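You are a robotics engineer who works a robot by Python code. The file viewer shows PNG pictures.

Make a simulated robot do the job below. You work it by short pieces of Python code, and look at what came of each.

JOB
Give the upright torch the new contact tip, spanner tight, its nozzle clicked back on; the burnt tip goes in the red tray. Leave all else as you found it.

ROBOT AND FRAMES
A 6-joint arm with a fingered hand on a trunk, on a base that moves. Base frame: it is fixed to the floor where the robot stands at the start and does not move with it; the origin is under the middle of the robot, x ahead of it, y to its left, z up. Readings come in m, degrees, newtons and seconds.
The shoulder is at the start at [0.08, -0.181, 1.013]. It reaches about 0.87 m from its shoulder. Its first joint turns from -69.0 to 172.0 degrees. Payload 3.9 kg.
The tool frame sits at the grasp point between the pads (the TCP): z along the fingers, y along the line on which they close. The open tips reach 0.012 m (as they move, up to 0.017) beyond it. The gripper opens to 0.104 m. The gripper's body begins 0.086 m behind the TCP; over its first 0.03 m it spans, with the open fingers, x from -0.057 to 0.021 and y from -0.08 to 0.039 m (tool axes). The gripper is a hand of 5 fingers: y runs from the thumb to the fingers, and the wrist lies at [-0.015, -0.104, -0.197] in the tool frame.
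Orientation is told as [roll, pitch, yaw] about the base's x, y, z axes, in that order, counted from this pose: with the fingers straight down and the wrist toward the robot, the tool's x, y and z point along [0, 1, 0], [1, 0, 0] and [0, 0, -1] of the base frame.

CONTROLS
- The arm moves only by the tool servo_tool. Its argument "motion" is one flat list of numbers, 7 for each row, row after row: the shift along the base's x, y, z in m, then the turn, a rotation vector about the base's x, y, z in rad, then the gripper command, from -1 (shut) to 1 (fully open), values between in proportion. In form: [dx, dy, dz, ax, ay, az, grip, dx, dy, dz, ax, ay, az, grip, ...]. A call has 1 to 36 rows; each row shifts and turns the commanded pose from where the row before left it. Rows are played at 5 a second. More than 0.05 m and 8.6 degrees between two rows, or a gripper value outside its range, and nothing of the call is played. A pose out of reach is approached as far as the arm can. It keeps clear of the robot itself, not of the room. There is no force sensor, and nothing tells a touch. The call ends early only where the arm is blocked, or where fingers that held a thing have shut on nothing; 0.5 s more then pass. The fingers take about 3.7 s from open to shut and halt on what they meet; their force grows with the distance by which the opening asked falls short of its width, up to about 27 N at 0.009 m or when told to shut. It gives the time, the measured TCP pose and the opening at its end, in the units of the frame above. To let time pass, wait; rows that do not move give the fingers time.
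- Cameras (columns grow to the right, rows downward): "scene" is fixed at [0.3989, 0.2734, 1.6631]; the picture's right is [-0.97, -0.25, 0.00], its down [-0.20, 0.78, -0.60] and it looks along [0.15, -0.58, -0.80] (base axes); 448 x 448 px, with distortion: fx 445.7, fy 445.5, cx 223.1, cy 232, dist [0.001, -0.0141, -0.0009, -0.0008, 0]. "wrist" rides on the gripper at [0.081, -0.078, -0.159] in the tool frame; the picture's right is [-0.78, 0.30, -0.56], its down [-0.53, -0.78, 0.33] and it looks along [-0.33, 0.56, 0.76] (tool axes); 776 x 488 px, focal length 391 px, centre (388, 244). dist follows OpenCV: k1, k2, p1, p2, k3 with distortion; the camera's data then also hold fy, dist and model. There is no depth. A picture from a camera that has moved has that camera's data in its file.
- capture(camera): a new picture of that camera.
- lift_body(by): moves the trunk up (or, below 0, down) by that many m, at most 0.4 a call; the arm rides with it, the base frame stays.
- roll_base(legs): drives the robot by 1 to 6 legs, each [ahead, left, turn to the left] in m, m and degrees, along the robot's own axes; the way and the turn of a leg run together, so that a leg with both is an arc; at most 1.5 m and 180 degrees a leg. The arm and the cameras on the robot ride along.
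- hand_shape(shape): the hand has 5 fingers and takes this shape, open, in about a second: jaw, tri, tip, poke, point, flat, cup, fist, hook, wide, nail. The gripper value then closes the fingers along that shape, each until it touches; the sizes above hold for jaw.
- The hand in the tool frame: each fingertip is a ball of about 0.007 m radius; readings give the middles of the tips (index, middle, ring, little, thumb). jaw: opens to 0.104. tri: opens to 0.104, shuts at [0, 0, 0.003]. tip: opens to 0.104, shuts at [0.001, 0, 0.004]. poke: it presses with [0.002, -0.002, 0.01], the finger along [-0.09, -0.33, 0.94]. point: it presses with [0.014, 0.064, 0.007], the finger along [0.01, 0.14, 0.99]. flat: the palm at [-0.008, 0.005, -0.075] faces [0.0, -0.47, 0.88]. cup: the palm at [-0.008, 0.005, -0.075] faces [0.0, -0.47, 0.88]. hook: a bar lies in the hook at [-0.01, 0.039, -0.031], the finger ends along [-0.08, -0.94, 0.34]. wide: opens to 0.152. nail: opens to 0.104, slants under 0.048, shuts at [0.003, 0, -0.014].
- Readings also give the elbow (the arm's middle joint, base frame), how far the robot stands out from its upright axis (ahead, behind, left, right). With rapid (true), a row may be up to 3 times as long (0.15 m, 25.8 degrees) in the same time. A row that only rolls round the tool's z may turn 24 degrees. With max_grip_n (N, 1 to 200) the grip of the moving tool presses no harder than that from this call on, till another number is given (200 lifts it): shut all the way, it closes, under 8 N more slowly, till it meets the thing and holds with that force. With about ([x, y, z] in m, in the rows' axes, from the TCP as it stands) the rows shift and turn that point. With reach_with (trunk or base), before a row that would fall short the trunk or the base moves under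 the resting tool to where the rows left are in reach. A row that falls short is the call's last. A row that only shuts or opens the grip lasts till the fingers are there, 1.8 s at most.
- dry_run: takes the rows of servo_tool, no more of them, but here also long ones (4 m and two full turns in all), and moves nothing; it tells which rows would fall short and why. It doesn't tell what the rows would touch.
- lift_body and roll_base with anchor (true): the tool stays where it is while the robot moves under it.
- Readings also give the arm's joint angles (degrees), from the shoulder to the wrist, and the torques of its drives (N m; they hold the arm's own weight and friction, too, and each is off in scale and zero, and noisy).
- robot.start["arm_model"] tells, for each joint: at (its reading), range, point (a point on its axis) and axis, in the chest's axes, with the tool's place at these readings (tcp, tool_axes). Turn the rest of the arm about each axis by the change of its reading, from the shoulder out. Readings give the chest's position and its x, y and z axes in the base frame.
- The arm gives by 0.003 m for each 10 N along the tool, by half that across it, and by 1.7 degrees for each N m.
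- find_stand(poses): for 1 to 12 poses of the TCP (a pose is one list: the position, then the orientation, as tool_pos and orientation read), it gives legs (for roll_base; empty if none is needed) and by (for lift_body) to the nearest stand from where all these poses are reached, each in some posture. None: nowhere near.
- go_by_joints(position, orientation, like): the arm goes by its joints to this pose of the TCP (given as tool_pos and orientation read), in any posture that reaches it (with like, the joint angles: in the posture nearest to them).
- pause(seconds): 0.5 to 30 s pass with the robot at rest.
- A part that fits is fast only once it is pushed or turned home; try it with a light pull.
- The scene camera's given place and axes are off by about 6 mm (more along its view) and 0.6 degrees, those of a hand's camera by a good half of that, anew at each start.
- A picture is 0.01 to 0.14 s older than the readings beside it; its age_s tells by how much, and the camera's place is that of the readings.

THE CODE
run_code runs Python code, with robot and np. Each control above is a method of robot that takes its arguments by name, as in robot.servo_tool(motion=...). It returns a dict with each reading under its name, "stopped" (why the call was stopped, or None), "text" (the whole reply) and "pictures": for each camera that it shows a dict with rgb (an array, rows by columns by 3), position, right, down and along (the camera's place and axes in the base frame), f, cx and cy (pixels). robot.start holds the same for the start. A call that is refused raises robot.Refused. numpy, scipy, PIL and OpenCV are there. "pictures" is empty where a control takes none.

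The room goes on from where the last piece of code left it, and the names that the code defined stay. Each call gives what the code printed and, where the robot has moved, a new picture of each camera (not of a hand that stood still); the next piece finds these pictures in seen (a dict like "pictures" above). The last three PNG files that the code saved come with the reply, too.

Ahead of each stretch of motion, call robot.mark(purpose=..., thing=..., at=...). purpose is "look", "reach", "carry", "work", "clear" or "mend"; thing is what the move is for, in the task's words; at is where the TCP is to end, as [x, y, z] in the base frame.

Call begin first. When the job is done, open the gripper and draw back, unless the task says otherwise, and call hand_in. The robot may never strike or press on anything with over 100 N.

Request:
begin()

```text
The code runs in /workdir/runs/start0.
time: 0.0
tool_pos: [0.3044, -0.5815, 1.1529]
orientation: [0.1, 0.1, 0.1]
width: 0.1039
shape: jaw
fingertips: [[0.0062, 0.057, 0.0032], [-0.0113, 0.0592, 0.0037], [-0.0276, 0.0591, 0.0004], [-0.0433, 0.0567, -0.0185], [-0.0003, -0.0592, 0.0012]]
joint angles: [61.6, 113.1, 0.0, 86.7, 112.4, -100.4, -3.2]
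joint torques: [1.54, 8.13, -0.55, -0.12, -0.61, 0.4, 0.16]
elbow: [0.0094, -0.488, 1.1279]
trunk travel left (down, up): [-0.135, 0.322]
robot x, y, heading: [0.0029, -0.0015, -0.3]
stands out: [0.381, 0.284, 0.284, 0.644]
chest position: [0.0424, -0.0036, 1.0233]
chest axes: [[0.9637, 0.0012, -0.267], [0.0, 1.0, 0.0043], [0.267, -0.0042, 0.9637]]
at 0 s; pictures: scene, wrist
```

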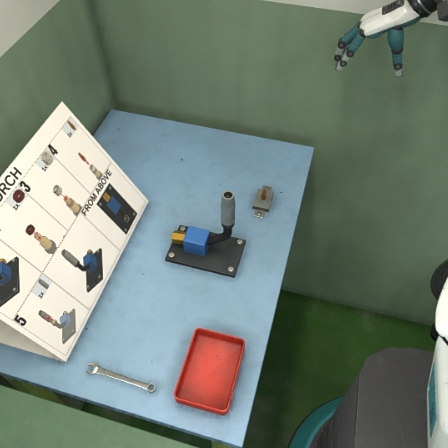

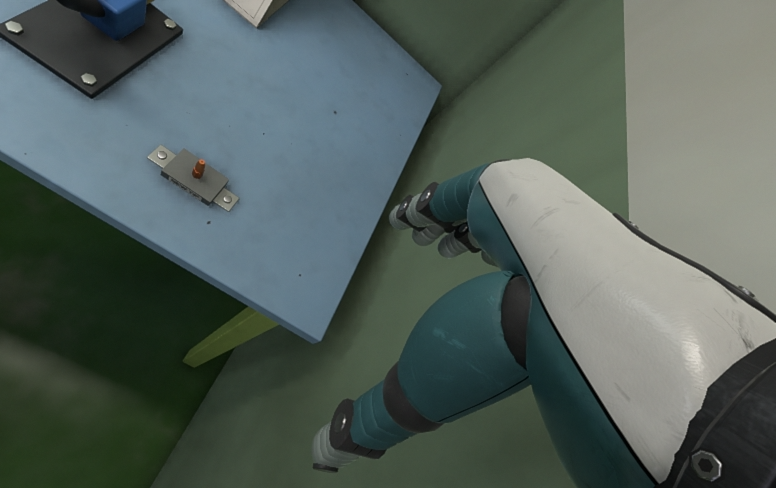

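```python
from PIL import Image
import cv2
print(robot.start.keys())
print(robot.start['text'])
print(robot.start['arm_model'])
for k,p in robot.start['pictures'].items():
    print(k,{a:(b if a!='rgb' else b.shape) for a,b in p.items()})
S0=robot.start['pictures']['scene']; W0=robot.start['pictures']['wrist']
def crop(p,x0,y0,x1,y1,s,name):
    a=p['rgb'] if isinstance(p,dict) else p
    im=Image.fromarray(np.asarray(a).astype(np.uint8)).crop((x0,y0,x1,y1)).resize((int((x1-x0)*s),int((y1-y0)*s)),Image.LANCZOS)
    im.save(name)
crop(S0,0,90,160,370,5,'a.png')
crop(S0,150,170,300,290,7,'b.png')
crop(S0,70,310,260,430,6,'c.png')
```

```text
dict_keys(['stopped', 'text', 'time', 'tool_pos', 'orientation', 'width', 'shape', 'fingertips', 'joint angles', 'joint torques', 'elbow', 'trunk travel left (down, up)', 'robot x, y, heading', 'stands out', 'chest position', 'chest axes', 'pictures', 'arm_model'])
time: 0.0
tool_pos: [0.3044, -0.5815, 1.1529]
orientation: [0.1, 0.1, 0.1]
width: 0.1039
shape: jaw
fingertips: [[0.0062, 0.057, 0.0032], [-0.0113, 0.0592, 0.0037], [-0.0276, 0.0591, 0.0004], [-0.0433, 0.0567, -0.0185], [-0.0003, -0.0592, 0.0012]]
joint angles: [61.6, 113.1, 0.0, 86.7, 112.4, -100.4, -3.2]
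joint torques: [1.54, 8.13, -0.55, -0.12, -0.61, 0.4, 0.16]
elbow: [0.0094, -0.488, 1.1279]
trunk travel left (down, up): [-0.135, 0.322]
robot x, y, heading: [0.0029, -0.0015, -0.3]
stands out: [0.381, 0.284, 0.284, 0.644]
chest position: [0.0424, -0.0036, 1.0233]
chest axes: [[0.9637, 0.0012, -0.267], [0.0, 1.0, 0.0043], [0.267, -0.0042, 0.9637]]
{'at': [61.56, 113.11, 0.0, 86.67, 112.44, -100.44, -3.24], 'range': [[-66.0, 170.0], [-23.0, 147.0], [0.0, 0.0], [2.0, 144.0], [-164.0, 164.0], [-115.0, 115.0], [-172.0, 172.0]], 'point': [[0.0386, -0.1072, 0.0013], [0.0385, -0.1769, 0.0016], [0.0041, -0.2681, 0.0205], [-0.062, -0.4808, 0.0909], [-0.029, -0.513, 0.1813], [0.0624, -0.5851, 0.3622], [0.106, -0.5854, 0.3287]], 'axis': [[-0.0012, -1.0, 0.0042], [-0.4754, -0.0031, -0.8798], [0.0, 0.0, 0.0], [-0.8087, 0.3953, 0.4356], [0.4545, -0.0503, 0.8893], [-0.0365, -0.9986, -0.0377], [0.7929, -0.006, -0.6093]], 'slides': [False, False, False, False, False, False, False], 'tcp': [0.2156, -0.5715, 0.1999], 'tool_axes': [[0.0021, 1.0, -0.0071], [0.9638, -0.0001, 0.2666], [0.2666, -0.0074, -0.9638]]}
scene {'position': array([0.3989, 0.2734, 1.6631]), 'right': array([-0.9691, -0.2467,  0.    ]), 'down': array([-0.1982,  0.7786, -0.5954]), 'along': array([ 0.1469, -0.577 , -0.8034]), 'f': 445.7, 'cx': 223.1, 'cy': 232.0, 'fy': 445.5, 'dist': array([ 0.001 , -0.0141, -0.0009, -0.0008,  0.    ]), 'model': 'radial', 'age_s': 0.05, 'rgb': (448, 448, 3)}
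wrist {'position': array([ 0.2272, -0.4999,  1.31  ]), 'right': array([ 0.2955, -0.7764,  0.5568]), 'down': array([-0.7779, -0.5338, -0.3316]), 'along': array([ 0.5547, -0.3351, -0.7617]), 'f': 391.0, 'cx': 388.0, 'cy': 244.0, 'age_s': 0.027, 'rgb': (488, 776, 3)}
at 0 s; pictures: a.png, b.png, c.png
```

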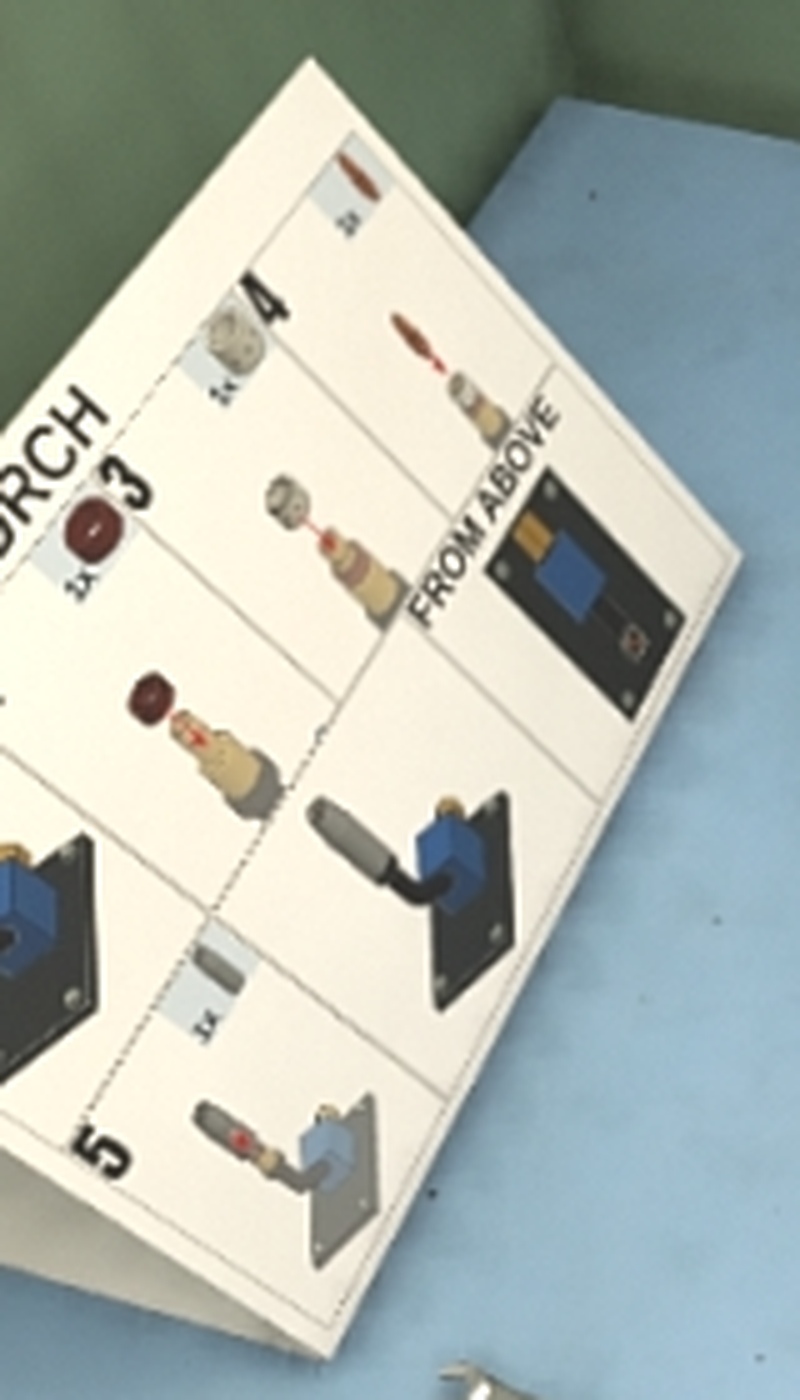

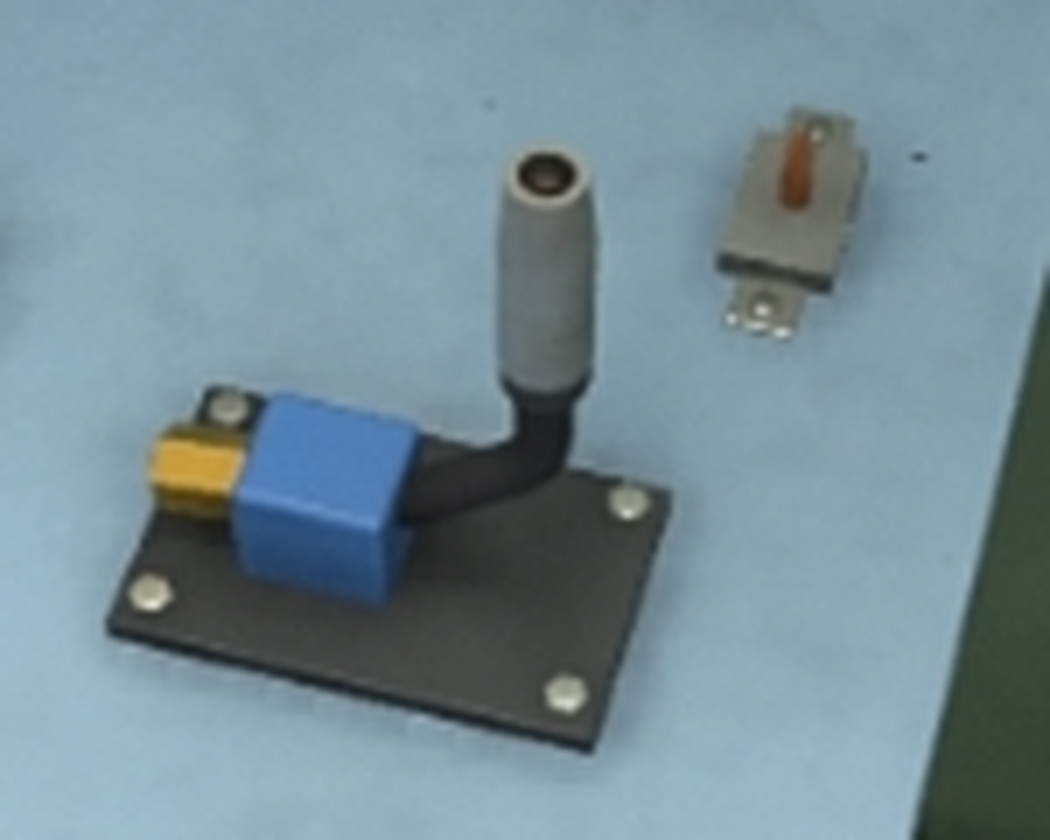

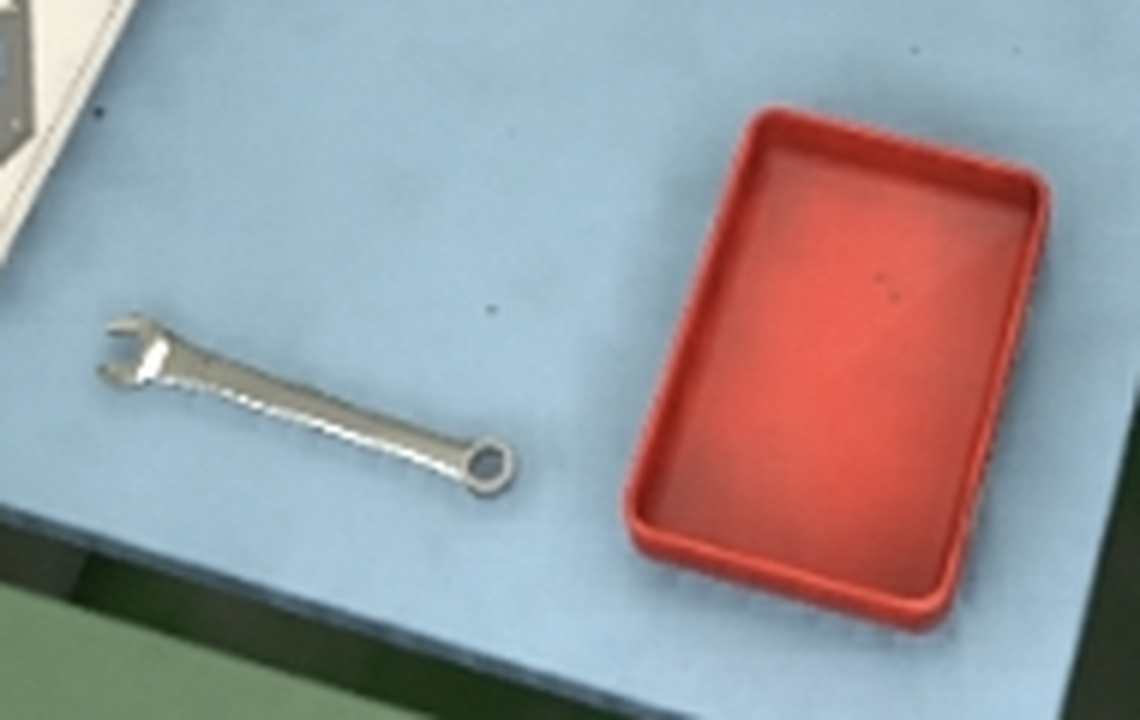

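```python
from scipy.spatial.transform import Rotation as Rot
from scipy.optimize import least_squares
np.set_printoptions(precision=4,suppress=True,linewidth=160)
def camR(p): 
    R=np.stack([p['right'],p['down'],p['along']],1)
    U,_,Vt=np.linalg.svd(R); return U@Vt
def K(p): return np.array([[p['f'],0,p['cx']],[0,p.get('fy',p['f']),p['cy']],[0,0,1.]])
def ray(p,u,v):
    d=np.asarray(p.get('dist',np.zeros(5)),float)
    xy=cv2.undistortPoints(np.array([[[u,v]]],float),K(p),d)[0,0]
    r=camR(p)@np.array([xy[0],xy[1],1.]); return np.asarray(p['position'],float),r/np.linalg.norm(r)
def proj(p,X):
    X=np.atleast_2d(np.asarray(X,float)); Xc=(X-p['position'])@camR(p)
    d=np.asarray(p.get('dist',np.zeros(5)),float)
    uv,_=cv2.projectPoints(Xc,np.zeros(3),np.zeros(3),K(p),d); return uv[:,0,:].squeeze()
def onz(p,u,v,z):
    o,r=ray(p,u,v); return o+r*(z-o[2])/r[2]
def tri(obs):
    A=np.zeros((3,3));b=np.zeros(3);rs=[]
    for p,u,v in obs:
        o,r=ray(p,u,v);M=np.eye(3)-np.outer(r,r);A+=M;b+=M@o;rs.append((o,M))
    X=np.linalg.solve(A,b); return X,[round(float(np.linalg.norm(M@(X-o))),4) for o,M in rs]
crop(W0,130,125,260,225,8,'a.png')
crop(W0,0,0,200,110,5,'b.png')
```

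```text
at 0 s; pictures: a.png, b.png
```

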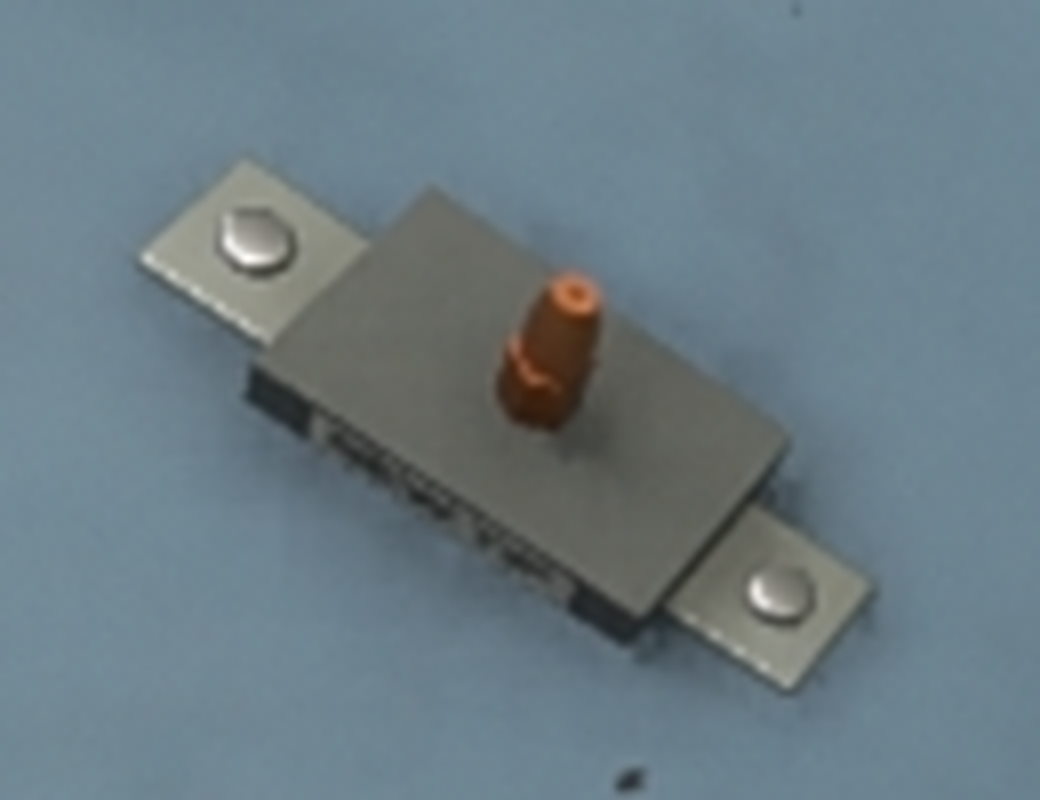

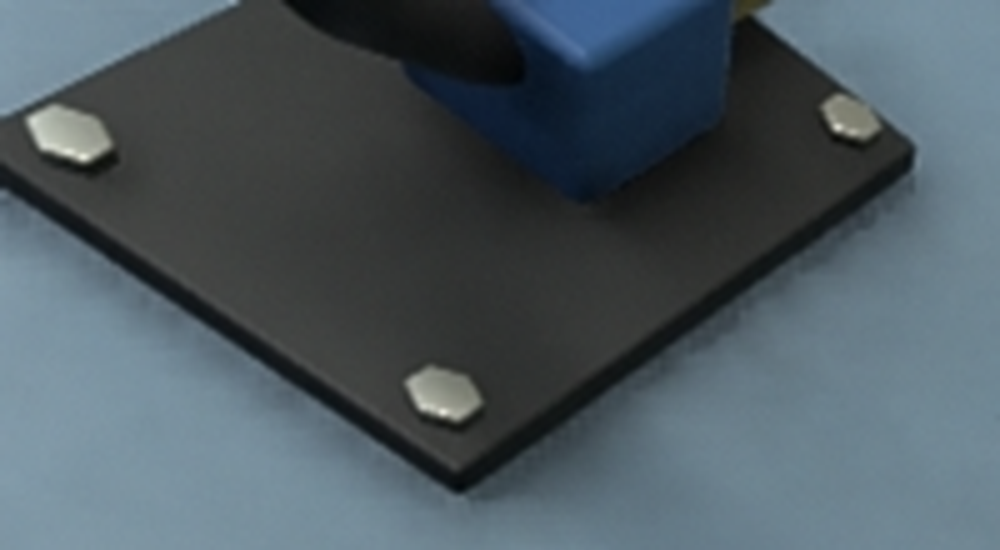

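```python
sb=lambda x,y:(150+x/7-.5,170+y/7-.5)
wa=lambda x,y:(130+x/8-.5,125+y/8-.5)
wb=lambda x,y:(x/5-.5,y/5-.5)
pts={'holdboltL':(sb(763,307),wa(257,238)),'holdboltR':(sb(819,129),wa(780,592)),
'tiptop':(sb(799,137),wa(575,293)),
'plate_nearL':(sb(566,692),wb(70,133)),'plate_nearR':(sb(627,500),wb(444,393)),'plate_farR':(sb(228,407),wb(850,117)),
'speck':(sb(918,157),wa(630,779)),'corner_nearR':((313.5,147.5),(320,340)),'corner_farR':((111.5,109),(441,87)),
'blk1':(sb(832,278),wa(253,362)),'blk2':(sb(718,254),wa(432,184))}
for k,(a,b) in pts.items(): print(k,tri([(S0,*a),(W0,*b)]))
```

```text
holdboltL (array([ 0.4836, -0.3898,  0.8449]), [0.0028, 0.0028])
holdboltR (array([ 0.4809, -0.4759,  0.8428]), [0.003, 0.003])
tiptop (array([ 0.4822, -0.433 ,  0.8838]), [0.0024, 0.0024])
plate_nearL (array([ 0.5092, -0.2146,  0.8619]), [0.0024, 0.0024])
plate_nearR (array([ 0.5077, -0.2902,  0.8594]), [0.0024, 0.0024])
plate_farR (array([ 0.6426, -0.2956,  0.8605]), [0.0046, 0.0046])
speck (array([ 0.444 , -0.4747,  0.8382]), [0.0018, 0.0018])
corner_nearR (array([ 0.3862, -0.6697,  0.8242]), [0.0025, 0.0025])
corner_farR (array([ 0.9817, -0.6836,  0.8386]), [0.0111, 0.0111])
blk1 (array([ 0.4626, -0.402 ,  0.8518]), [0.0025, 0.0025])
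blk2 (array([ 0.5027, -0.4033,  0.8522]), [0.0034, 0.0034])
at 0 s; pictures: none, as the robot has not moved
```

```python
sc=lambda x,y:(70+x/6-.5,310+y/6-.5)
for n,q in {'open':sc(120,350),'ring':sc(487,463),'tray1':sc(765,110),'tray2':sc(1050,180),'tray3':sc(940,615),'tray4':sc(625,520)}.items(): print(n,onz(S0,*q,0.845 if n in('open','ring') else .865))
for z in (0.98,1.0,1.02,1.04): print(z,onz(S0,*sb(547,173),z))
for z in (0.92,.94,.96): print(z,onz(S0,*sb(545,372),z))
for q in [(243,446),(313.5,147.5),(0,373),(111.5,109),(66,361),(149,201)]: print(q,onz(S0,*q,.842))
ims=[robot.capture(camera='scene') for i in range(6)]
print(ims[-1]['text'])
avg=np.mean([i['pictures']['scene']['rgb'].astype(float) for i in ims],0)
S0a=dict(S0);S0a['rgb']=avg.astype(np.uint8)
sa=lambda x,y:(x/5-.5,90+y/5-.5)
src=np.float32([sa(352,132),sa(722,555),sa(333,1322),sa(85,1125)])
# lower-left, lower-right, mid-right, mid-left of the grid
src=np.float32([sa(333,1322),sa(722,555),sa(555,365),sa(78,1135)])
dst=np.float32([(50,950),(1250,950),(1250,550),(50,550)])
H=cv2.getPerspectiveTransform(src,dst)
Image.fromarray(cv2.warpPerspective(S0a['rgb'],H,(1300,1000),flags=cv2.INTER_CUBIC)).save('a.png')
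crop(S0a,80,355,165,400,14,'b.png')
```

```text
open [0.7119 0.0529 0.845 ]
ring [0.5896 0.0577 0.845 ]
tray1 [ 0.5368 -0.065   0.865 ]
tray2 [ 0.4431 -0.0644  0.865 ]
tray3 [0.4447 0.0718 0.865 ]
tray4 [0.5403 0.0687 0.865 ]
0.98 [ 0.5385 -0.3123  0.98  ]
1.0 [ 0.5344 -0.2951  1.    ]
1.02 [ 0.5303 -0.278   1.02  ]
1.04 [ 0.5262 -0.2608  1.04  ]
0.92 [ 0.5321 -0.2863  0.92  ]
0.94 [ 0.5285 -0.2712  0.94  ]
0.96 [ 0.525  -0.2562  0.96  ]
(243, 446) [0.4049 0.1127 0.842 ]
(313.5, 147.5) [ 0.3845 -0.6478  0.842 ]
(0, 373) [0.8701 0.1025 0.842 ]
(111.5, 109) [ 0.9691 -0.6643  0.842 ]
(66, 361) [0.7615 0.051  0.842 ]
(149, 201) [ 0.7455 -0.3625  0.842 ]
taken
at 0 s; pictures: a.png, b.png
```

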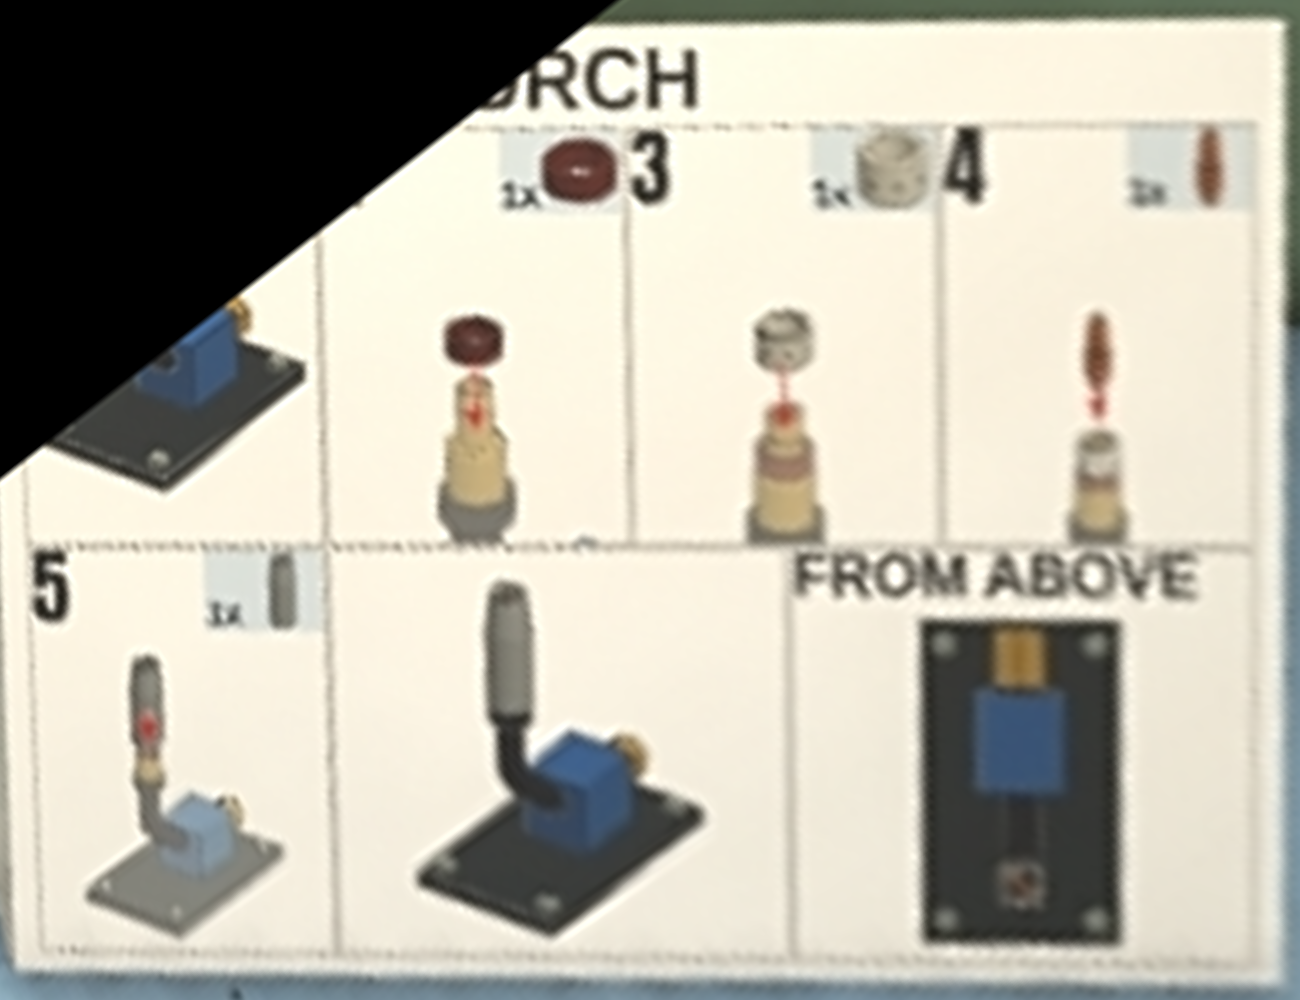

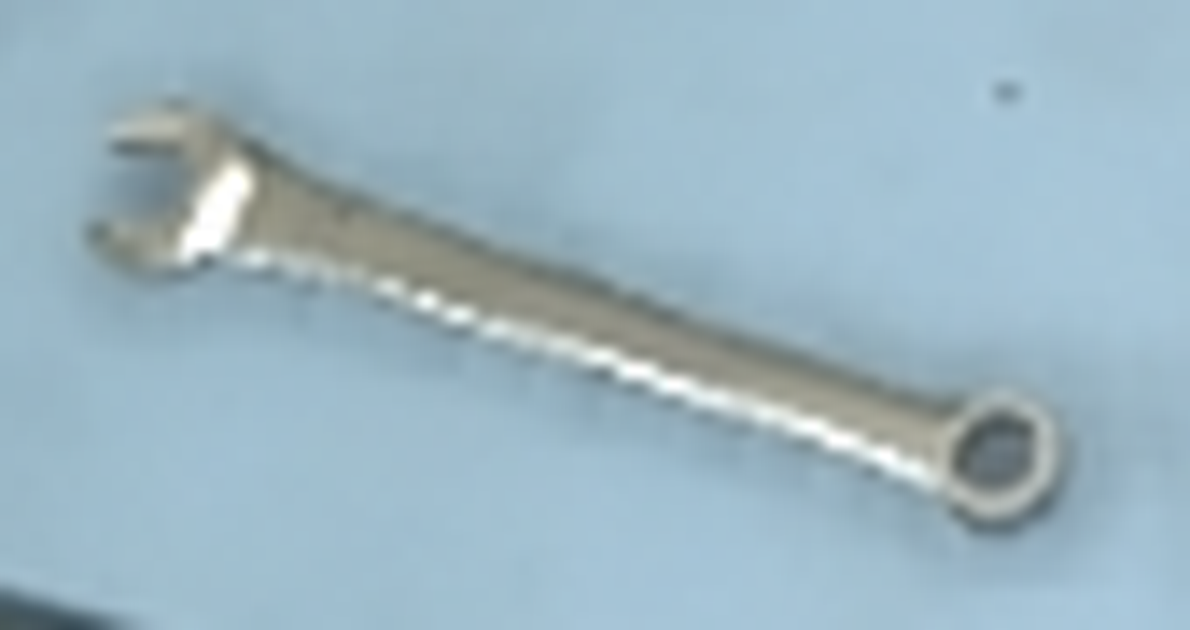

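```python
for q in [(282,290),(420,331)]: print('floor',onz(S0,*q,0))
for q in [(152,487),(235,352)]: print('floorW',onz(W0,*q,0))
for z in (.9,1.0,1.1,1.2,1.3): print(z,onz(S0,0,390,z),onz(S0,195,447,z),onz(S0,370,12,z),onz(W0,625,100,z),onz(S0,40,30,z))
AM=robot.start['arm_model']
q0=np.array(AM['at']);PT=np.array(AM['point']);AX=np.array(AM['axis']);RNG=np.array(AM['range'])
def orth(R):
    U,_,Vt=np.linalg.svd(R); return U@Vt
T0=orth(np.array(AM['tool_axes']).T);tcp0=np.array(AM['tcp'])
R00=np.array([[0,1,0],[1,0,0],[0,0,-1.]]).T
def Rof(o): return Rot.from_euler('xyz',o,degrees=True).as_matrix()@R00
def oof(R): return Rot.from_matrix(R@R00.T).as_euler('xyz',degrees=True)
IDX=[0,1,3,4,5,6]
def rod(a,t):
    a=a/np.linalg.norm(a);Kx=np.array([[0,-a[2],a[1]],[a[2],0,-a[0]],[-a[1],a[0],0]]);return np.eye(3)+np.sin(t)*Kx+(1-np.cos(t))*Kx@Kx
def fk(q,ch):
    R=np.eye(3);t=np.zeros(3);P=[]
    for i in IDX:
        P.append(R@PT[i]+t)
        Ri=rod(AX[i],np.radians(q[i]-q0[i]));ti=PT[i]-Ri@PT[i]
        t=R@ti+t;R=R@Ri
    cp,cR=ch
    return cp+cR@(R@tcp0+t),cR@R@T0,[cp+cR@p for p in P]
def chest(r): return np.array(r['chest position']),orth(np.array(r['chest axes']).T)
def ik(p,R,ch,qi):
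    def f(x):
        q=np.zeros(7);q[IDX]=x;a,b,_=fk(q,ch);return np.r_[(a-p),0.3*Rot.from_matrix(b@R.T).as_rotvec()]
    s=least_squares(f,np.array(qi)[IDX],x_scale=50);q=np.zeros(7);q[IDX]=s.x
    return q,np.linalg.norm(s.fun),min((q-RNG[:,0])[IDX].min(),(RNG[:,1]-q)[IDX].min())
ch0=chest(robot.start)
print(fk(q0,ch0))
for dz,cR in [(0,ch0[1]),(.2,ch0[1]),(.3,ch0[1]),(.3,np.eye(3))]:
    ch=(ch0[0]+[0,0,dz],cR)
    print('dz',dz)
    qa=q0
    for s in np.linspace(0,1,6): qa,e,m=ik(np.array([.3044,-.5815,1.153+dz])*(1-s)+s*np.array([.526,-.254,1.03]),Rof([0,0,0]),ch,qa)
    for sg in (1,-1):
        q=qa
        for y in range(0,211,15):
            q,e,m=ik(np.array([.526,-.254,1.03]),Rof([0,0,sg*y]),ch,q)
            if y%30==0: print(sg*y,q.round(0),round(e,4),round(m),fk(q,ch)[2][2])
```

```text
floor [ 0.3855 -0.6859  0.    ]
floor [-0.1808 -0.6375  0.    ]
floorW [ 0.1196 -0.6991  0.    ]
floorW [ 0.5014 -0.7185  0.    ]
0.9 [0.8213 0.1406 0.9   ] [0.4773 0.144  0.9   ] [ 0.2862 -1.2896  0.9   ] [ 1.612  -1.3267  0.9   ] [ 1.3064 -0.9114  0.9   ]
1.0 [0.766 0.158 1.   ] [0.467 0.161 1.   ] [ 0.301  -1.0848  1.    ] [ 1.2743 -1.125   1.    ] [ 1.1875 -0.7562  1.    ]
1.1 [0.7106 0.1754 1.1   ] [0.4567 0.1779 1.1   ] [ 0.3157 -0.88    1.1   ] [ 0.9365 -0.9234  1.1   ] [ 1.0685 -0.6009  1.1   ]
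1.2 [0.6553 0.1928 1.2   ] [0.4465 0.1949 1.2   ] [ 0.3305 -0.6751  1.2   ] [ 0.5987 -0.7217  1.2   ] [ 0.9496 -0.4456  1.2   ]
1.3 [0.5999 0.2102 1.3   ] [0.4362 0.2118 1.3   ] [ 0.3453 -0.4703  1.3   ] [ 0.261  -0.5201  1.3   ] [ 0.8307 -0.2904  1.3   ]
(array([ 0.3036, -0.5757,  1.1559]), array([[ 0.0001,  1.    , -0.0004],
       [ 1.    , -0.0001, -0.0031],
       [-0.0031, -0.0004, -1.    ]]), [array([ 0.0799, -0.1108,  1.0138]), array([ 0.0799, -0.1805,  1.0138]), array([ 0.0069, -0.4848,  1.1254]), array([ 0.0629, -0.5174,  1.2035]), array([ 0.1993, -0.5901,  1.3532]), array([ 0.2323, -0.5902,  1.3092])])
dz 0
0 [ 11. 173.   0. 114. 168. -25.   6.] 0.0 -26 [ 0.135  -0.2185  1.3393]
30 [  8. 164.   0. 102. 188. -40. -42.] 0.0 -24 [ 0.1528 -0.272   1.3248]
60 [ -1. 161.   0.  87. 198. -62. -74.] 0.0 -34 [ 0.1951 -0.2881  1.3063]
90 [ -11.  163.    0.   72.  202.  -86. -100.] 0.0 -38 [ 0.2496 -0.2746  1.2836]
120 [ -21.  168.    0.   58.  201. -106. -123.] 0.0 -37 [ 0.2975 -0.2468  1.2561]
150 [ -27.  174.    0.   51.  194. -119. -149.] 0.0 -30 [ 0.3252 -0.2132  1.2356]
180 [ -27.  180.    0.   55.  180. -120. -180.] 0.0 -33 [ 0.3258 -0.1783  1.2373]
210 [ -22.  186.    0.   68.  168. -108. -208.] 0.0 -39 [ 0.3016 -0.1451  1.2588]
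0 [ 11. 173.   0. 114. 168. -25.   6.] 0.0 -26 [ 0.135  -0.2185  1.3393]
-30 [ 10. 184.   0. 118. 148. -28.  56.] 0.0 -37 [ 0.141  -0.1559  1.3395]
-60 [  5. 193.   0. 111. 150. -44.  84.] 0.0 -46 [ 0.1699 -0.1065  1.325 ]
-90 [ -4. 195.   0.  99. 155. -67. 106.] 0.0 -48 [ 0.2126 -0.0975  1.307 ]
-120 [-13. 191.   0.  84. 160. -89. 128.] 0.0 -44 [ 0.2605 -0.1156  1.2851]
-150 [ -22.  186.    0.   68.  168. -108.  152.] 0.0 -39 [ 0.3016 -0.1451  1.2588]
-180 [ -27.  180.    0.   55.  180. -120.  180.] 0.0 -33 [ 0.3258 -0.1783  1.2373]
-210 [ -27.  174.    0.   51.  194. -119.  211.] 0.0 -39 [ 0.3252 -0.2132  1.2356]
dz 0.2
0 [-11. 137.   0. 132.  41. -28. 103.] 0.0 10 [ 0.2125 -0.4074  1.4172]
30 [-10. 135.   0. 128.  72.  -9.  46.] 0.0 12 [ 0.2058 -0.4147  1.4131]
60 [-14. 140.   0. 129.  83.   2.  13.] 0.0628 7 [ 0.2289 -0.3928  1.4215]
90 [-27. 141.   0.  92.   7.  56.  61.] 0.0 6 [ 0.2745 -0.3882  1.3854]
120 [-34. 150.   0.  79.   5.  77.  39.] 0.0 -3 [ 0.3185 -0.3444  1.377 ]
150 [-39. 158.   0.  70.  -3.  90.  17.] 0.0 -11 [ 0.3476 -0.3027  1.3683]
180 [-39. 165.   0.  68. -14.  93.  -5.] 0.0 -18 [ 0.359  -0.2646  1.3734]
210 [-36. 171.   0.  74. -26.  87. -26.] 0.0 -24 [ 0.3539 -0.2306  1.3951]
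0 [-11. 137.   0. 132.  41. -28. 103.] 0.0 10 [ 0.2125 -0.4074  1.4172]
-30 [-13. 156.   0. 134.  51. -36. 136.] 0.0 -9 [ 0.249  -0.3128  1.4675]
-60 [-15. 182.   0. 130.  90. -30. 147.] 0.0 -35 [ 0.2743 -0.1661  1.483 ]
-90 [-22. 197.   0. 114. 143. -41. 131.] 0.0 -50 [ 0.2962 -0.0847  1.4473]
-120 [-29. 193.   0.  97. 159. -63. 142.] 0.0 -46 [ 0.3266 -0.1034  1.4227]
-150 [-35. 187.   0.  82. 169. -81. 159.] 0.0 -40 [ 0.3531 -0.1389  1.3984]
-180 [-39. 180.   0.  71. 180. -91. 180.] 0.0 -33 [ 0.3673 -0.178   1.3808]
-210 [-39. 173.   0.  68. 191. -91. 203.] 0.0 -31 [ 0.3653 -0.2181  1.3799]
dz 0.3
0 [-30. 136.   0. 125.  11. -30. 127.] 0.0 11 [ 0.2709 -0.4086  1.4618]
30 [-28. 128.   0. 114.  -7.  -3. 112.] 0.0084 19 [ 0.2438 -0.4396  1.442 ]
60 [-33. 134.   0. 107.  24.  21.  61.] 0.0 13 [ 0.2721 -0.4176  1.4453]
90 [-40. 142.   0.  91.  16.  48.  49.] 0.0 5 [ 0.3127 -0.3819  1.439 ]
120 [-46. 151.   0.  78.   9.  68.  32.] 0.0 -4 [ 0.3497 -0.3402  1.4241]
150 [-51. 159.   0.  68.  -0.  81.  13.] 0.0 -12 [ 0.3742 -0.3     1.4118]
180 [-51. 166.   0.  66. -13.  84.  -6.] 0.0 -19 [ 0.3856 -0.2628  1.4149]
210 [-48. 171.   0.  72. -25.  78. -24.] 0.0 -24 [ 0.3853 -0.2294  1.4354]
0 [-30. 136.   0. 125.  11. -30. 127.] 0.0 11 [ 0.2709 -0.4086  1.4618]
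-30 [-31. 154.   0. 129.  31. -42. 153.] 0.0 -7 [ 0.3153 -0.3253  1.4984]
-60 [-31. 176.   0. 127.  66. -37. 169.] 0.0 -29 [ 0.3412 -0.2047  1.5178]
-90 [-35. 193.   0. 114. 124. -34. 152.] 0.0 -46 [ 0.3486 -0.104   1.4939]
-120 [-42. 193.   0.  96. 154. -54. 150.] 0.0 -46 [ 0.3668 -0.1074  1.4648]
-150 [-47. 187.   0.  80. 168. -72. 163.] 0.0 -40 [ 0.3851 -0.1402  1.439 ]
-180 [-51. 180.   0.  69. 180. -82. 180.] 0.0 -33 [ 0.3947 -0.1781  1.4203]
-210 [-51. 174.   0.  65. 192. -83. 200.] 0.0 -28 [ 0.3931 -0.2173  1.4188]
dz 0.3
0 [-47. 137.   0. 124.   7. -30. 131.] 0.0 10 [ 0.279  -0.4056  1.4681]
30 [-45. 128.   0. 114. -11.  -4. 116.] 0.0148 19 [ 0.246  -0.4401  1.4504]
60 [-50. 135.   0. 108.  30.  20.  55.] 0.0 12 [ 0.2794 -0.4135  1.4543]
90 [-57. 143.   0.  92.  18.  47.  46.] 0.0 4 [ 0.3181 -0.3799  1.4451]
120 [-63. 151.   0.  77.  10.  67.  31.] 0.0 -4 [ 0.3539 -0.3388  1.4293]
150 [-67. 159.   0.  68.   0.  80.  13.] 0.0 -12 [ 0.3776 -0.2989  1.4165]
180 [-68. 166.   0.  66. -12.  83.  -6.] 0.0 -19 [ 0.3889 -0.2619  1.4194]
210 [-64. 172.   0.  72. -25.  77. -24.] 0.0 -25 [ 0.3891 -0.2285  1.4396]
0 [-47. 137.   0. 124.   7. -30. 131.] 0.0 10 [ 0.279  -0.4056  1.4681]
-30 [-48. 154.   0. 129.  29. -42. 155.] 0.0 -7 [ 0.323  -0.3236  1.5019]
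-60 [-49. 176.   0. 126.  64. -37. 171.] 0.0 -29 [ 0.3484 -0.2056  1.5205]
-90 [-52. 193.   0. 114. 122. -34. 155.] 0.0 -46 [ 0.3545 -0.1049  1.4977]
-120 [-58. 193.   0.  96. 154. -53. 151.] 0.0 -46 [ 0.3714 -0.1067  1.4684]
-150 [-64. 187.   0.  80. 168. -71. 163.] 0.0 -40 [ 0.3889 -0.1394  1.4428]
-180 [-68. 181.   0.  68. 181. -81. 180.] 0.0 -34 [ 0.3981 -0.1773  1.424 ]
-210 [-68. 174.   0.  65. 193. -82. 199.] 0.0 -29 [ 0.3965 -0.2165  1.4225]
at 0 s; pictures: none, as the robot has not moved
```

```python
import time
def fkJ(q,ch):
    R=np.eye(3);t=np.zeros(3);P=[];A=[]
    for i in IDX:
        P.append(R@PT[i]+t);A.append(R@AX[i])
        Ri=rod(AX[i],np.radians(q[i]-q0[i]));ti=PT[i]-Ri@PT[i]
        t=R@ti+t;R=R@Ri
    cp,cR=ch;p=R@tcp0+t;P=np.array(P);A=np.array(A)
    J=np.vstack([cR@np.cross(A,p-P).T,0.3*cR@A.T])
    return cp+cR@p,cR@R@T0,J
def rv(R):
    w=np.array([R[2,1]-R[1,2],R[0,2]-R[2,0],R[1,0]-R[0,1]])/2;s=np.linalg.norm(w);c=(np.trace(R)-1)/2
    return w if s<1e-9 else w/s*np.arctan2(s,c)
def ik(p,R,ch,qi,n=30):
    q=np.array(qi,float)
    for k in range(n):
        a,b,J=fkJ(q,ch);e=np.r_[p-a,.3*rv(R@b.T)]
        if np.linalg.norm(e)<1e-4:break
        d=np.linalg.solve(J.T@J+1e-5*np.eye(6),J.T@e);d*=min(1,.4/np.abs(d).max());q[IDX]+=np.degrees(d)
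    return q,np.linalg.norm(e),min((q-RNG[:,0])[IDX].min(),(RNG[:,1]-q)[IDX].min()),np.linalg.svd(J)[1][-1]
rng=np.random.default_rng(0)
def allik(p,R,ch,n=25):
    out=[]
    for k in range(n):
        q,e,m,s=ik(p,R,ch,rng.uniform(RNG[:,0],RNG[:,1]),40)
        q=(q+180)%360-180;m=min((q-RNG[:,0])[IDX].min(),(RNG[:,1]-q)[IDX].min())
        if e<2e-4 and m>0 and not any(np.abs(q-o).max()<3 for o in out): out.append(q)
    return out
def yawrange(p,ch,q,y0,step=10):
    res=[];smin=1
    for sg in(-1,1):
        qq=q;y=y0
        while abs(y-y0)<400:
            q2,e,m,s=ik(p,Rof([0,0,y+sg*step]),ch,qq)
            if e>2e-4 or m<2 or np.abs(q2-qq).max()>45:break
            qq=q2;y+=sg*step;smin=min(s,smin)
        res.append(y)
    return res,round(smin,3)
t=time.time()
P=np.array([.526,-.254,1.03])
for d in [(0,0,0),(0,0,.15),(0,0,.3),(-.1,0,0),(-.1,0,.15),(-.1,0,.3),(-.2,0,.15),(-.1,.1,.15),(-.1,.2,.15),(0,.2,.15),(0,.2,.3),(0,-.15,.15)]:
    ch=(ch0[0]+d,ch0[1]);print(d)
    seen_=set()
    for y0 in (0,90):
      for q in allik(P,Rof([0,0,y0]),ch):
        r=yawrange(P,ch,q,y0)
        if tuple(r[0]) not in seen_: print('  ',y0,q.round(0),r,fk(q,ch)[2][2]);seen_.add(tuple(r[0]))
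print(time.time()-t)
```

```text
(0, 0, 0)
(0, 0, 0.15)
   0 [  56.   40.    0.  115. -136.  113. -163.] ([0, 0], 1) [ 0.2693 -0.3922  0.9913]
   0 [ -2. 141.   0. 133.  58. -25.  92.] ([0, 20], np.float64(0.031)) [ 0.1862 -0.3873  1.4012]
   0 [  -4.  146.    0.  112.  -69.   19. -142.] ([0, 10], np.float64(0.056)) [ 0.1995 -0.3642  1.4136]
   90 [-21. 142.   0.  90.   5.  62.  66.] ([30, 100], np.float64(0.062)) [ 0.2586 -0.3853  1.355 ]
(0, 0, 0.3)
   0 [  32.    8.    0.  124.    8. -104.    5.] ([-80, 80], np.float64(0.073)) [ 0.203  -0.2288  1.0089]
   0 [-30. 136.   0. 125.  11. -30. 127.] ([-10, 20], np.float64(0.026)) [ 0.2709 -0.4086  1.4618]
   0 [  32.   40.    0.  115. -143.   90. -164.] ([-20, 0], np.float64(0.089)) [ 0.1824 -0.3931  1.0799]
   90 [-40. 142.   0.  91.  16.  48.  49.] ([50, 90], np.float64(0.009)) [ 0.3127 -0.3819  1.439 ]
   90 [  50.   32.    0.   76. -112.  112.   98.] ([30, 90], np.float64(0.097)) [ 0.2643 -0.3541  1.0986]
(-0.1, 0, 0)
(-0.1, 0, 0.15)
   0 [  65.    5.    0.  102.    6. -115.    1.] ([0, 0], 1) [ 0.2508 -0.2104  0.9736]
(-0.1, 0, 0.3)
   0 [ 46.   5.   0. 101.   5. -95.   1.] ([-90, 80], np.float64(0.089)) [ 0.1752 -0.2098  1.0465]
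   90 [  70.   23.    0.   44. -129.  109.   83.] ([20, 100], np.float64(0.061)) [ 0.2453 -0.3121  1.1632]
(-0.2, 0, 0.15)
   0 [ 78.   3.   0.  72.   3. -98.  -1.] ([-90, 60], np.float64(0.019)) [ 0.1861 -0.2002  1.036 ]
(-0.1, 0.1, 0.15)
   0 [  64.   24.    0.   98.   25. -109.    3.] ([-50, 40], np.float64(0.091)) [ 0.2284 -0.2129  0.9872]
(-0.1, 0.2, 0.15)
   0 [  66.   37.    0.   87.   36. -101.   -2.] ([-90, 50], np.float64(0.053)) [ 0.2038 -0.1791  1.0194]
   0 [  68.   49.    0.   70. -134.   92.  165.] ([0, 60], np.float64(0.027)) [ 0.172  -0.2285  1.0542]
   0 [-19. 144.   0.  85. 151. -22.  -7.] ([-40, 0], np.float64(0.023)) [ 0.1566 -0.1757  1.3665]
(0, 0.2, 0.15)
   0 [ 35.  75.   0. 113.  69. -80.  23.] ([-30, 60], np.float64(0.024)) [ 0.1371 -0.3     1.0926]
   0 [ 18.  98.   0. 114.  81. -55.  29.] ([-80, 40], np.float64(0.023)) [ 0.1079 -0.3082  1.211 ]
   90 [-34. 130.   0.  52.  -1.  91.  54.] ([10, 120], np.float64(0.043)) [ 0.2602 -0.2355  1.2774]
(0, 0.2, 0.3)
   0 [-13. 100.   0. 111.  58. -29.  46.] ([-80, 20], np.float64(0.011)) [ 0.1336 -0.3063  1.351 ]
   0 [ 15.  67.   0. 111.  55. -63.  21.] ([-80, 80], np.float64(0.037)) [ 0.1096 -0.2843  1.1826]
   90 [-53. 130.   0.  53.  10.  78.  42.] ([10, 110], np.float64(0.036)) [ 0.2899 -0.2333  1.363 ]
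   90 [ -54.  143.    0.   46. -162.  -82. -129.] ([80, 90], np.float64(0.061)) [ 0.3382 -0.1799  1.3768]
(0, -0.15, 0.15)
1.815340518951416
at 0 s; pictures: none, as the robot has not moved
```

```python
print(robot.find_stand(poses=[[.526,-.254,1.03,0,0,0],[.526,-.254,1.13,0,0,0],[.526,-.254,1.03,0,0,70],[.526,-.254,1.03,0,0,-70],[.65,.055,.85,0,0,90],[.482,-.433,.87,0,0,0],[.49,0,.88,0,0,0]])['text'])
robot.mark(purpose='reach',thing='nozzle',at=[.526,-.254,1.02])
r=robot.lift_body(by=0.30);print(r['text'])
```

```text
legs: None
by: None
time: 4.3
tool_pos: [0.3028, -0.5819, 1.4512]
orientation: [0.0, 0.2, 0.2]
width: 0.1039
shape: jaw
fingertips: [[0.0062, 0.057, 0.0032], [-0.0113, 0.0592, 0.0037], [-0.0276, 0.0591, 0.0004], [-0.0433, 0.0567, -0.0185], [-0.0003, -0.0592, 0.0012]]
joint angles: [29.8, 117.9, 0.0, 84.0, 118.3, -85.7, -5.6]
joint torques: [3.46, 10.42, -0.85, -0.71, -0.63, 0.49, 0.03]
elbow: [-0.0375, -0.4734, 1.4818]
trunk travel left (down, up): [-0.435, 0.022]
robot x, y, heading: [0.0029, -0.0015, -0.3]
stands out: [0.379, 0.284, 0.284, 0.644]
chest position: [-0.0295, -0.006, 1.3324]
chest axes: [[1.0, 0.0, -0.0013], [0.0, 1.0, 0.0045], [0.0013, -0.0045, 1.0]]
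at 4 s; pictures: scene, wrist
```

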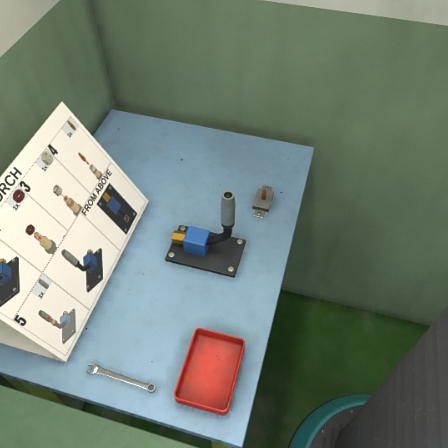

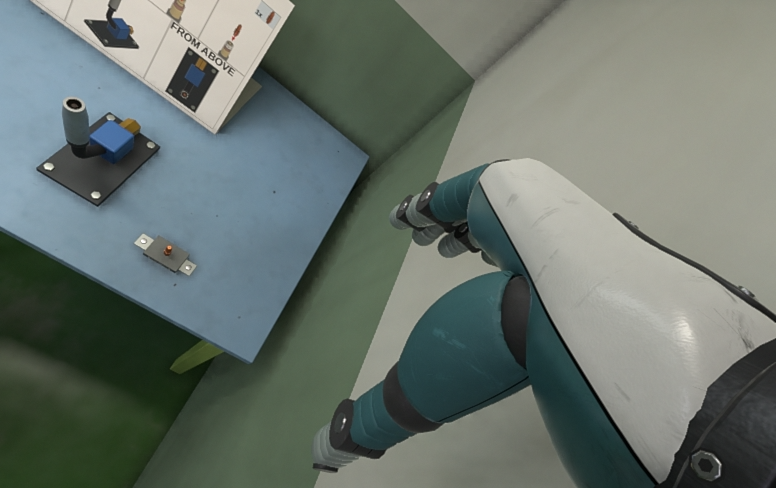

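```python
W1=seen['wrist'];r1=r;ch1=chest(r)
crop(W1,25,85,175,215,7,'a.png')
print(fk(np.array(r['joint angles']),ch1)[:2])
def chat(bx,by,h,lift):
    s=lift/0.3
    p=(1-s)*ch0[0]+s*ch1[0];R=Rot.from_euler('y',15.5*(1-s),degrees=True).as_matrix()
    Z=Rot.from_euler('z',h,degrees=True).as_matrix()
    return Z@p+[bx,by,0],Z@R
qn=np.array([46,15,0,95,15,-90,0.])
def test(ch):
    o={}
    q,e,m,s=ik(P,Rof([0,0,0]),ch,qn,60)
    o['torch']=yawrange(P,ch,q,0) if e<2e-4 and m>0 else None
    def walk(p1,y1):
        qq=q;mm=999;sm=1
        for s_ in np.linspace(0,1,12):
            qq,e,m,s=ik(P+(np.array(p1)-P)*s_,Rof([0,0,y1*s_]),ch,qq);mm=min(m,mm);sm=min(sm,s)
            if e>2e-4: return None
        return int(mm),round(float(sm),3)
    o['up']=walk([.526,-.254,1.13],0)
    o['span']=walk([.65,.055,.845],88)
    o['hold']=walk([.482,-.433,.875],-20)
    o['tray']=walk([.49,0,.87],20)
    return o
for bx in (0,.05):
  for by in (0,.08):
    for h in (0,15,30):
      for lift in (.3,.2):
        print(bx,by,h,lift,test(chat(bx,by,h,lift)))
```

```text
(array([ 0.3015, -0.5771,  1.4546]), array([[-0.0015,  1.    , -0.0017],
       [ 1.    ,  0.0015, -0.0046],
       [-0.0046, -0.0017, -1.    ]]))
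0 0 0 0.3 {'torch': ([-90, 80], np.float64(0.101)), 'up': (5, 0.1), 'span': None, 'hold': (20, 0.115), 'tray': (-8, 0.115)}
0 0 0 0.2 {'torch': ([0, 0], 1), 'up': (-11, 0.08), 'span': None, 'hold': (1, 0.08), 'tray': (-19, 0.086)}
0 0 15 0.3 {'torch': ([-60, 100], np.float64(0.049)), 'up': (15, 0.04), 'span': None, 'hold': (22, 0.047), 'tray': (5, 0.062)}
0 0 15 0.2 {'torch': ([-10, 0], np.float64(0.029)), 'up': None, 'span': (11, 0.001), 'hold': None, 'tray': (-1, 0.001)}
0 0 30 0.3 {'torch': None, 'up': None, 'span': None, 'hold': None, 'tray': None}
0 0 30 0.2 {'torch': None, 'up': None, 'span': None, 'hold': None, 'tray': None}
0 0.08 0 0.3 {'torch': ([-90, 80], np.float64(0.08)), 'up': (10, 0.092), 'span': None, 'hold': (24, 0.105), 'tray': (3, 0.108)}
0 0.08 0 0.2 {'torch': ([-30, 60], np.float64(0.077)), 'up': (-5, 0.073), 'span': None, 'hold': (8, 0.067), 'tray': (-3, 0.078)}
0 0.08 15 0.3 {'torch': None, 'up': None, 'span': None, 'hold': None, 'tray': None}
0 0.08 15 0.2 {'torch': None, 'up': None, 'span': None, 'hold': None, 'tray': None}
0 0.08 30 0.3 {'torch': None, 'up': None, 'span': None, 'hold': None, 'tray': None}
0 0.08 30 0.2 {'torch': None, 'up': None, 'span': None, 'hold': None, 'tray': None}
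0.05 0 0 0.3 {'torch': ([-90, 80], np.float64(0.088)), 'up': (0, 0.074), 'span': None, 'hold': (16, 0.092), 'tray': (-14, 0.092)}
0.05 0 0 0.2 {'torch': None, 'up': (-19, 0.054), 'span': (-4, 0.058), 'hold': (-4, 0.042), 'tray': (-28, 0.062)}
0.05 0 15 0.3 {'torch': ([-50, 0], np.float64(0.042)), 'up': None, 'span': (12, 0.028), 'hold': None, 'tray': (0, 0.028)}
0.05 0 15 0.2 {'torch': None, 'up': None, 'span': None, 'hold': None, 'tray': None}
0.05 0 30 0.3 {'torch': None, 'up': None, 'span': None, 'hold': None, 'tray': None}
0.05 0 30 0.2 {'torch': None, 'up': None, 'span': None, 'hold': None, 'tray': None}
0.05 0.08 0 0.3 {'torch': ([-80, 80], np.float64(0.081)), 'up': (9, 0.064), 'span': None, 'hold': (24, 0.083), 'tray': (0, 0.083)}
0.05 0.08 0 0.2 {'torch': ([-10, 70], np.float64(0.049)), 'up': (-5, 0.048), 'span': (9, 0.05), 'hold': None, 'tray': (-10, 0.05)}
0.05 0.08 15 0.3 {'torch': None, 'up': None, 'span': None, 'hold': None, 'tray': None}
0.05 0.08 15 0.2 {'torch': None, 'up': None, 'span': None, 'hold': None, 'tray': None}
0.05 0.08 30 0.3 {'torch': None, 'up': None, 'span': None, 'hold': None, 'tray': None}
0.05 0.08 30 0.2 {'torch': None, 'up': None, 'span': None, 'hold': None, 'tray': None}
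at 4 s; pictures: a.png
```

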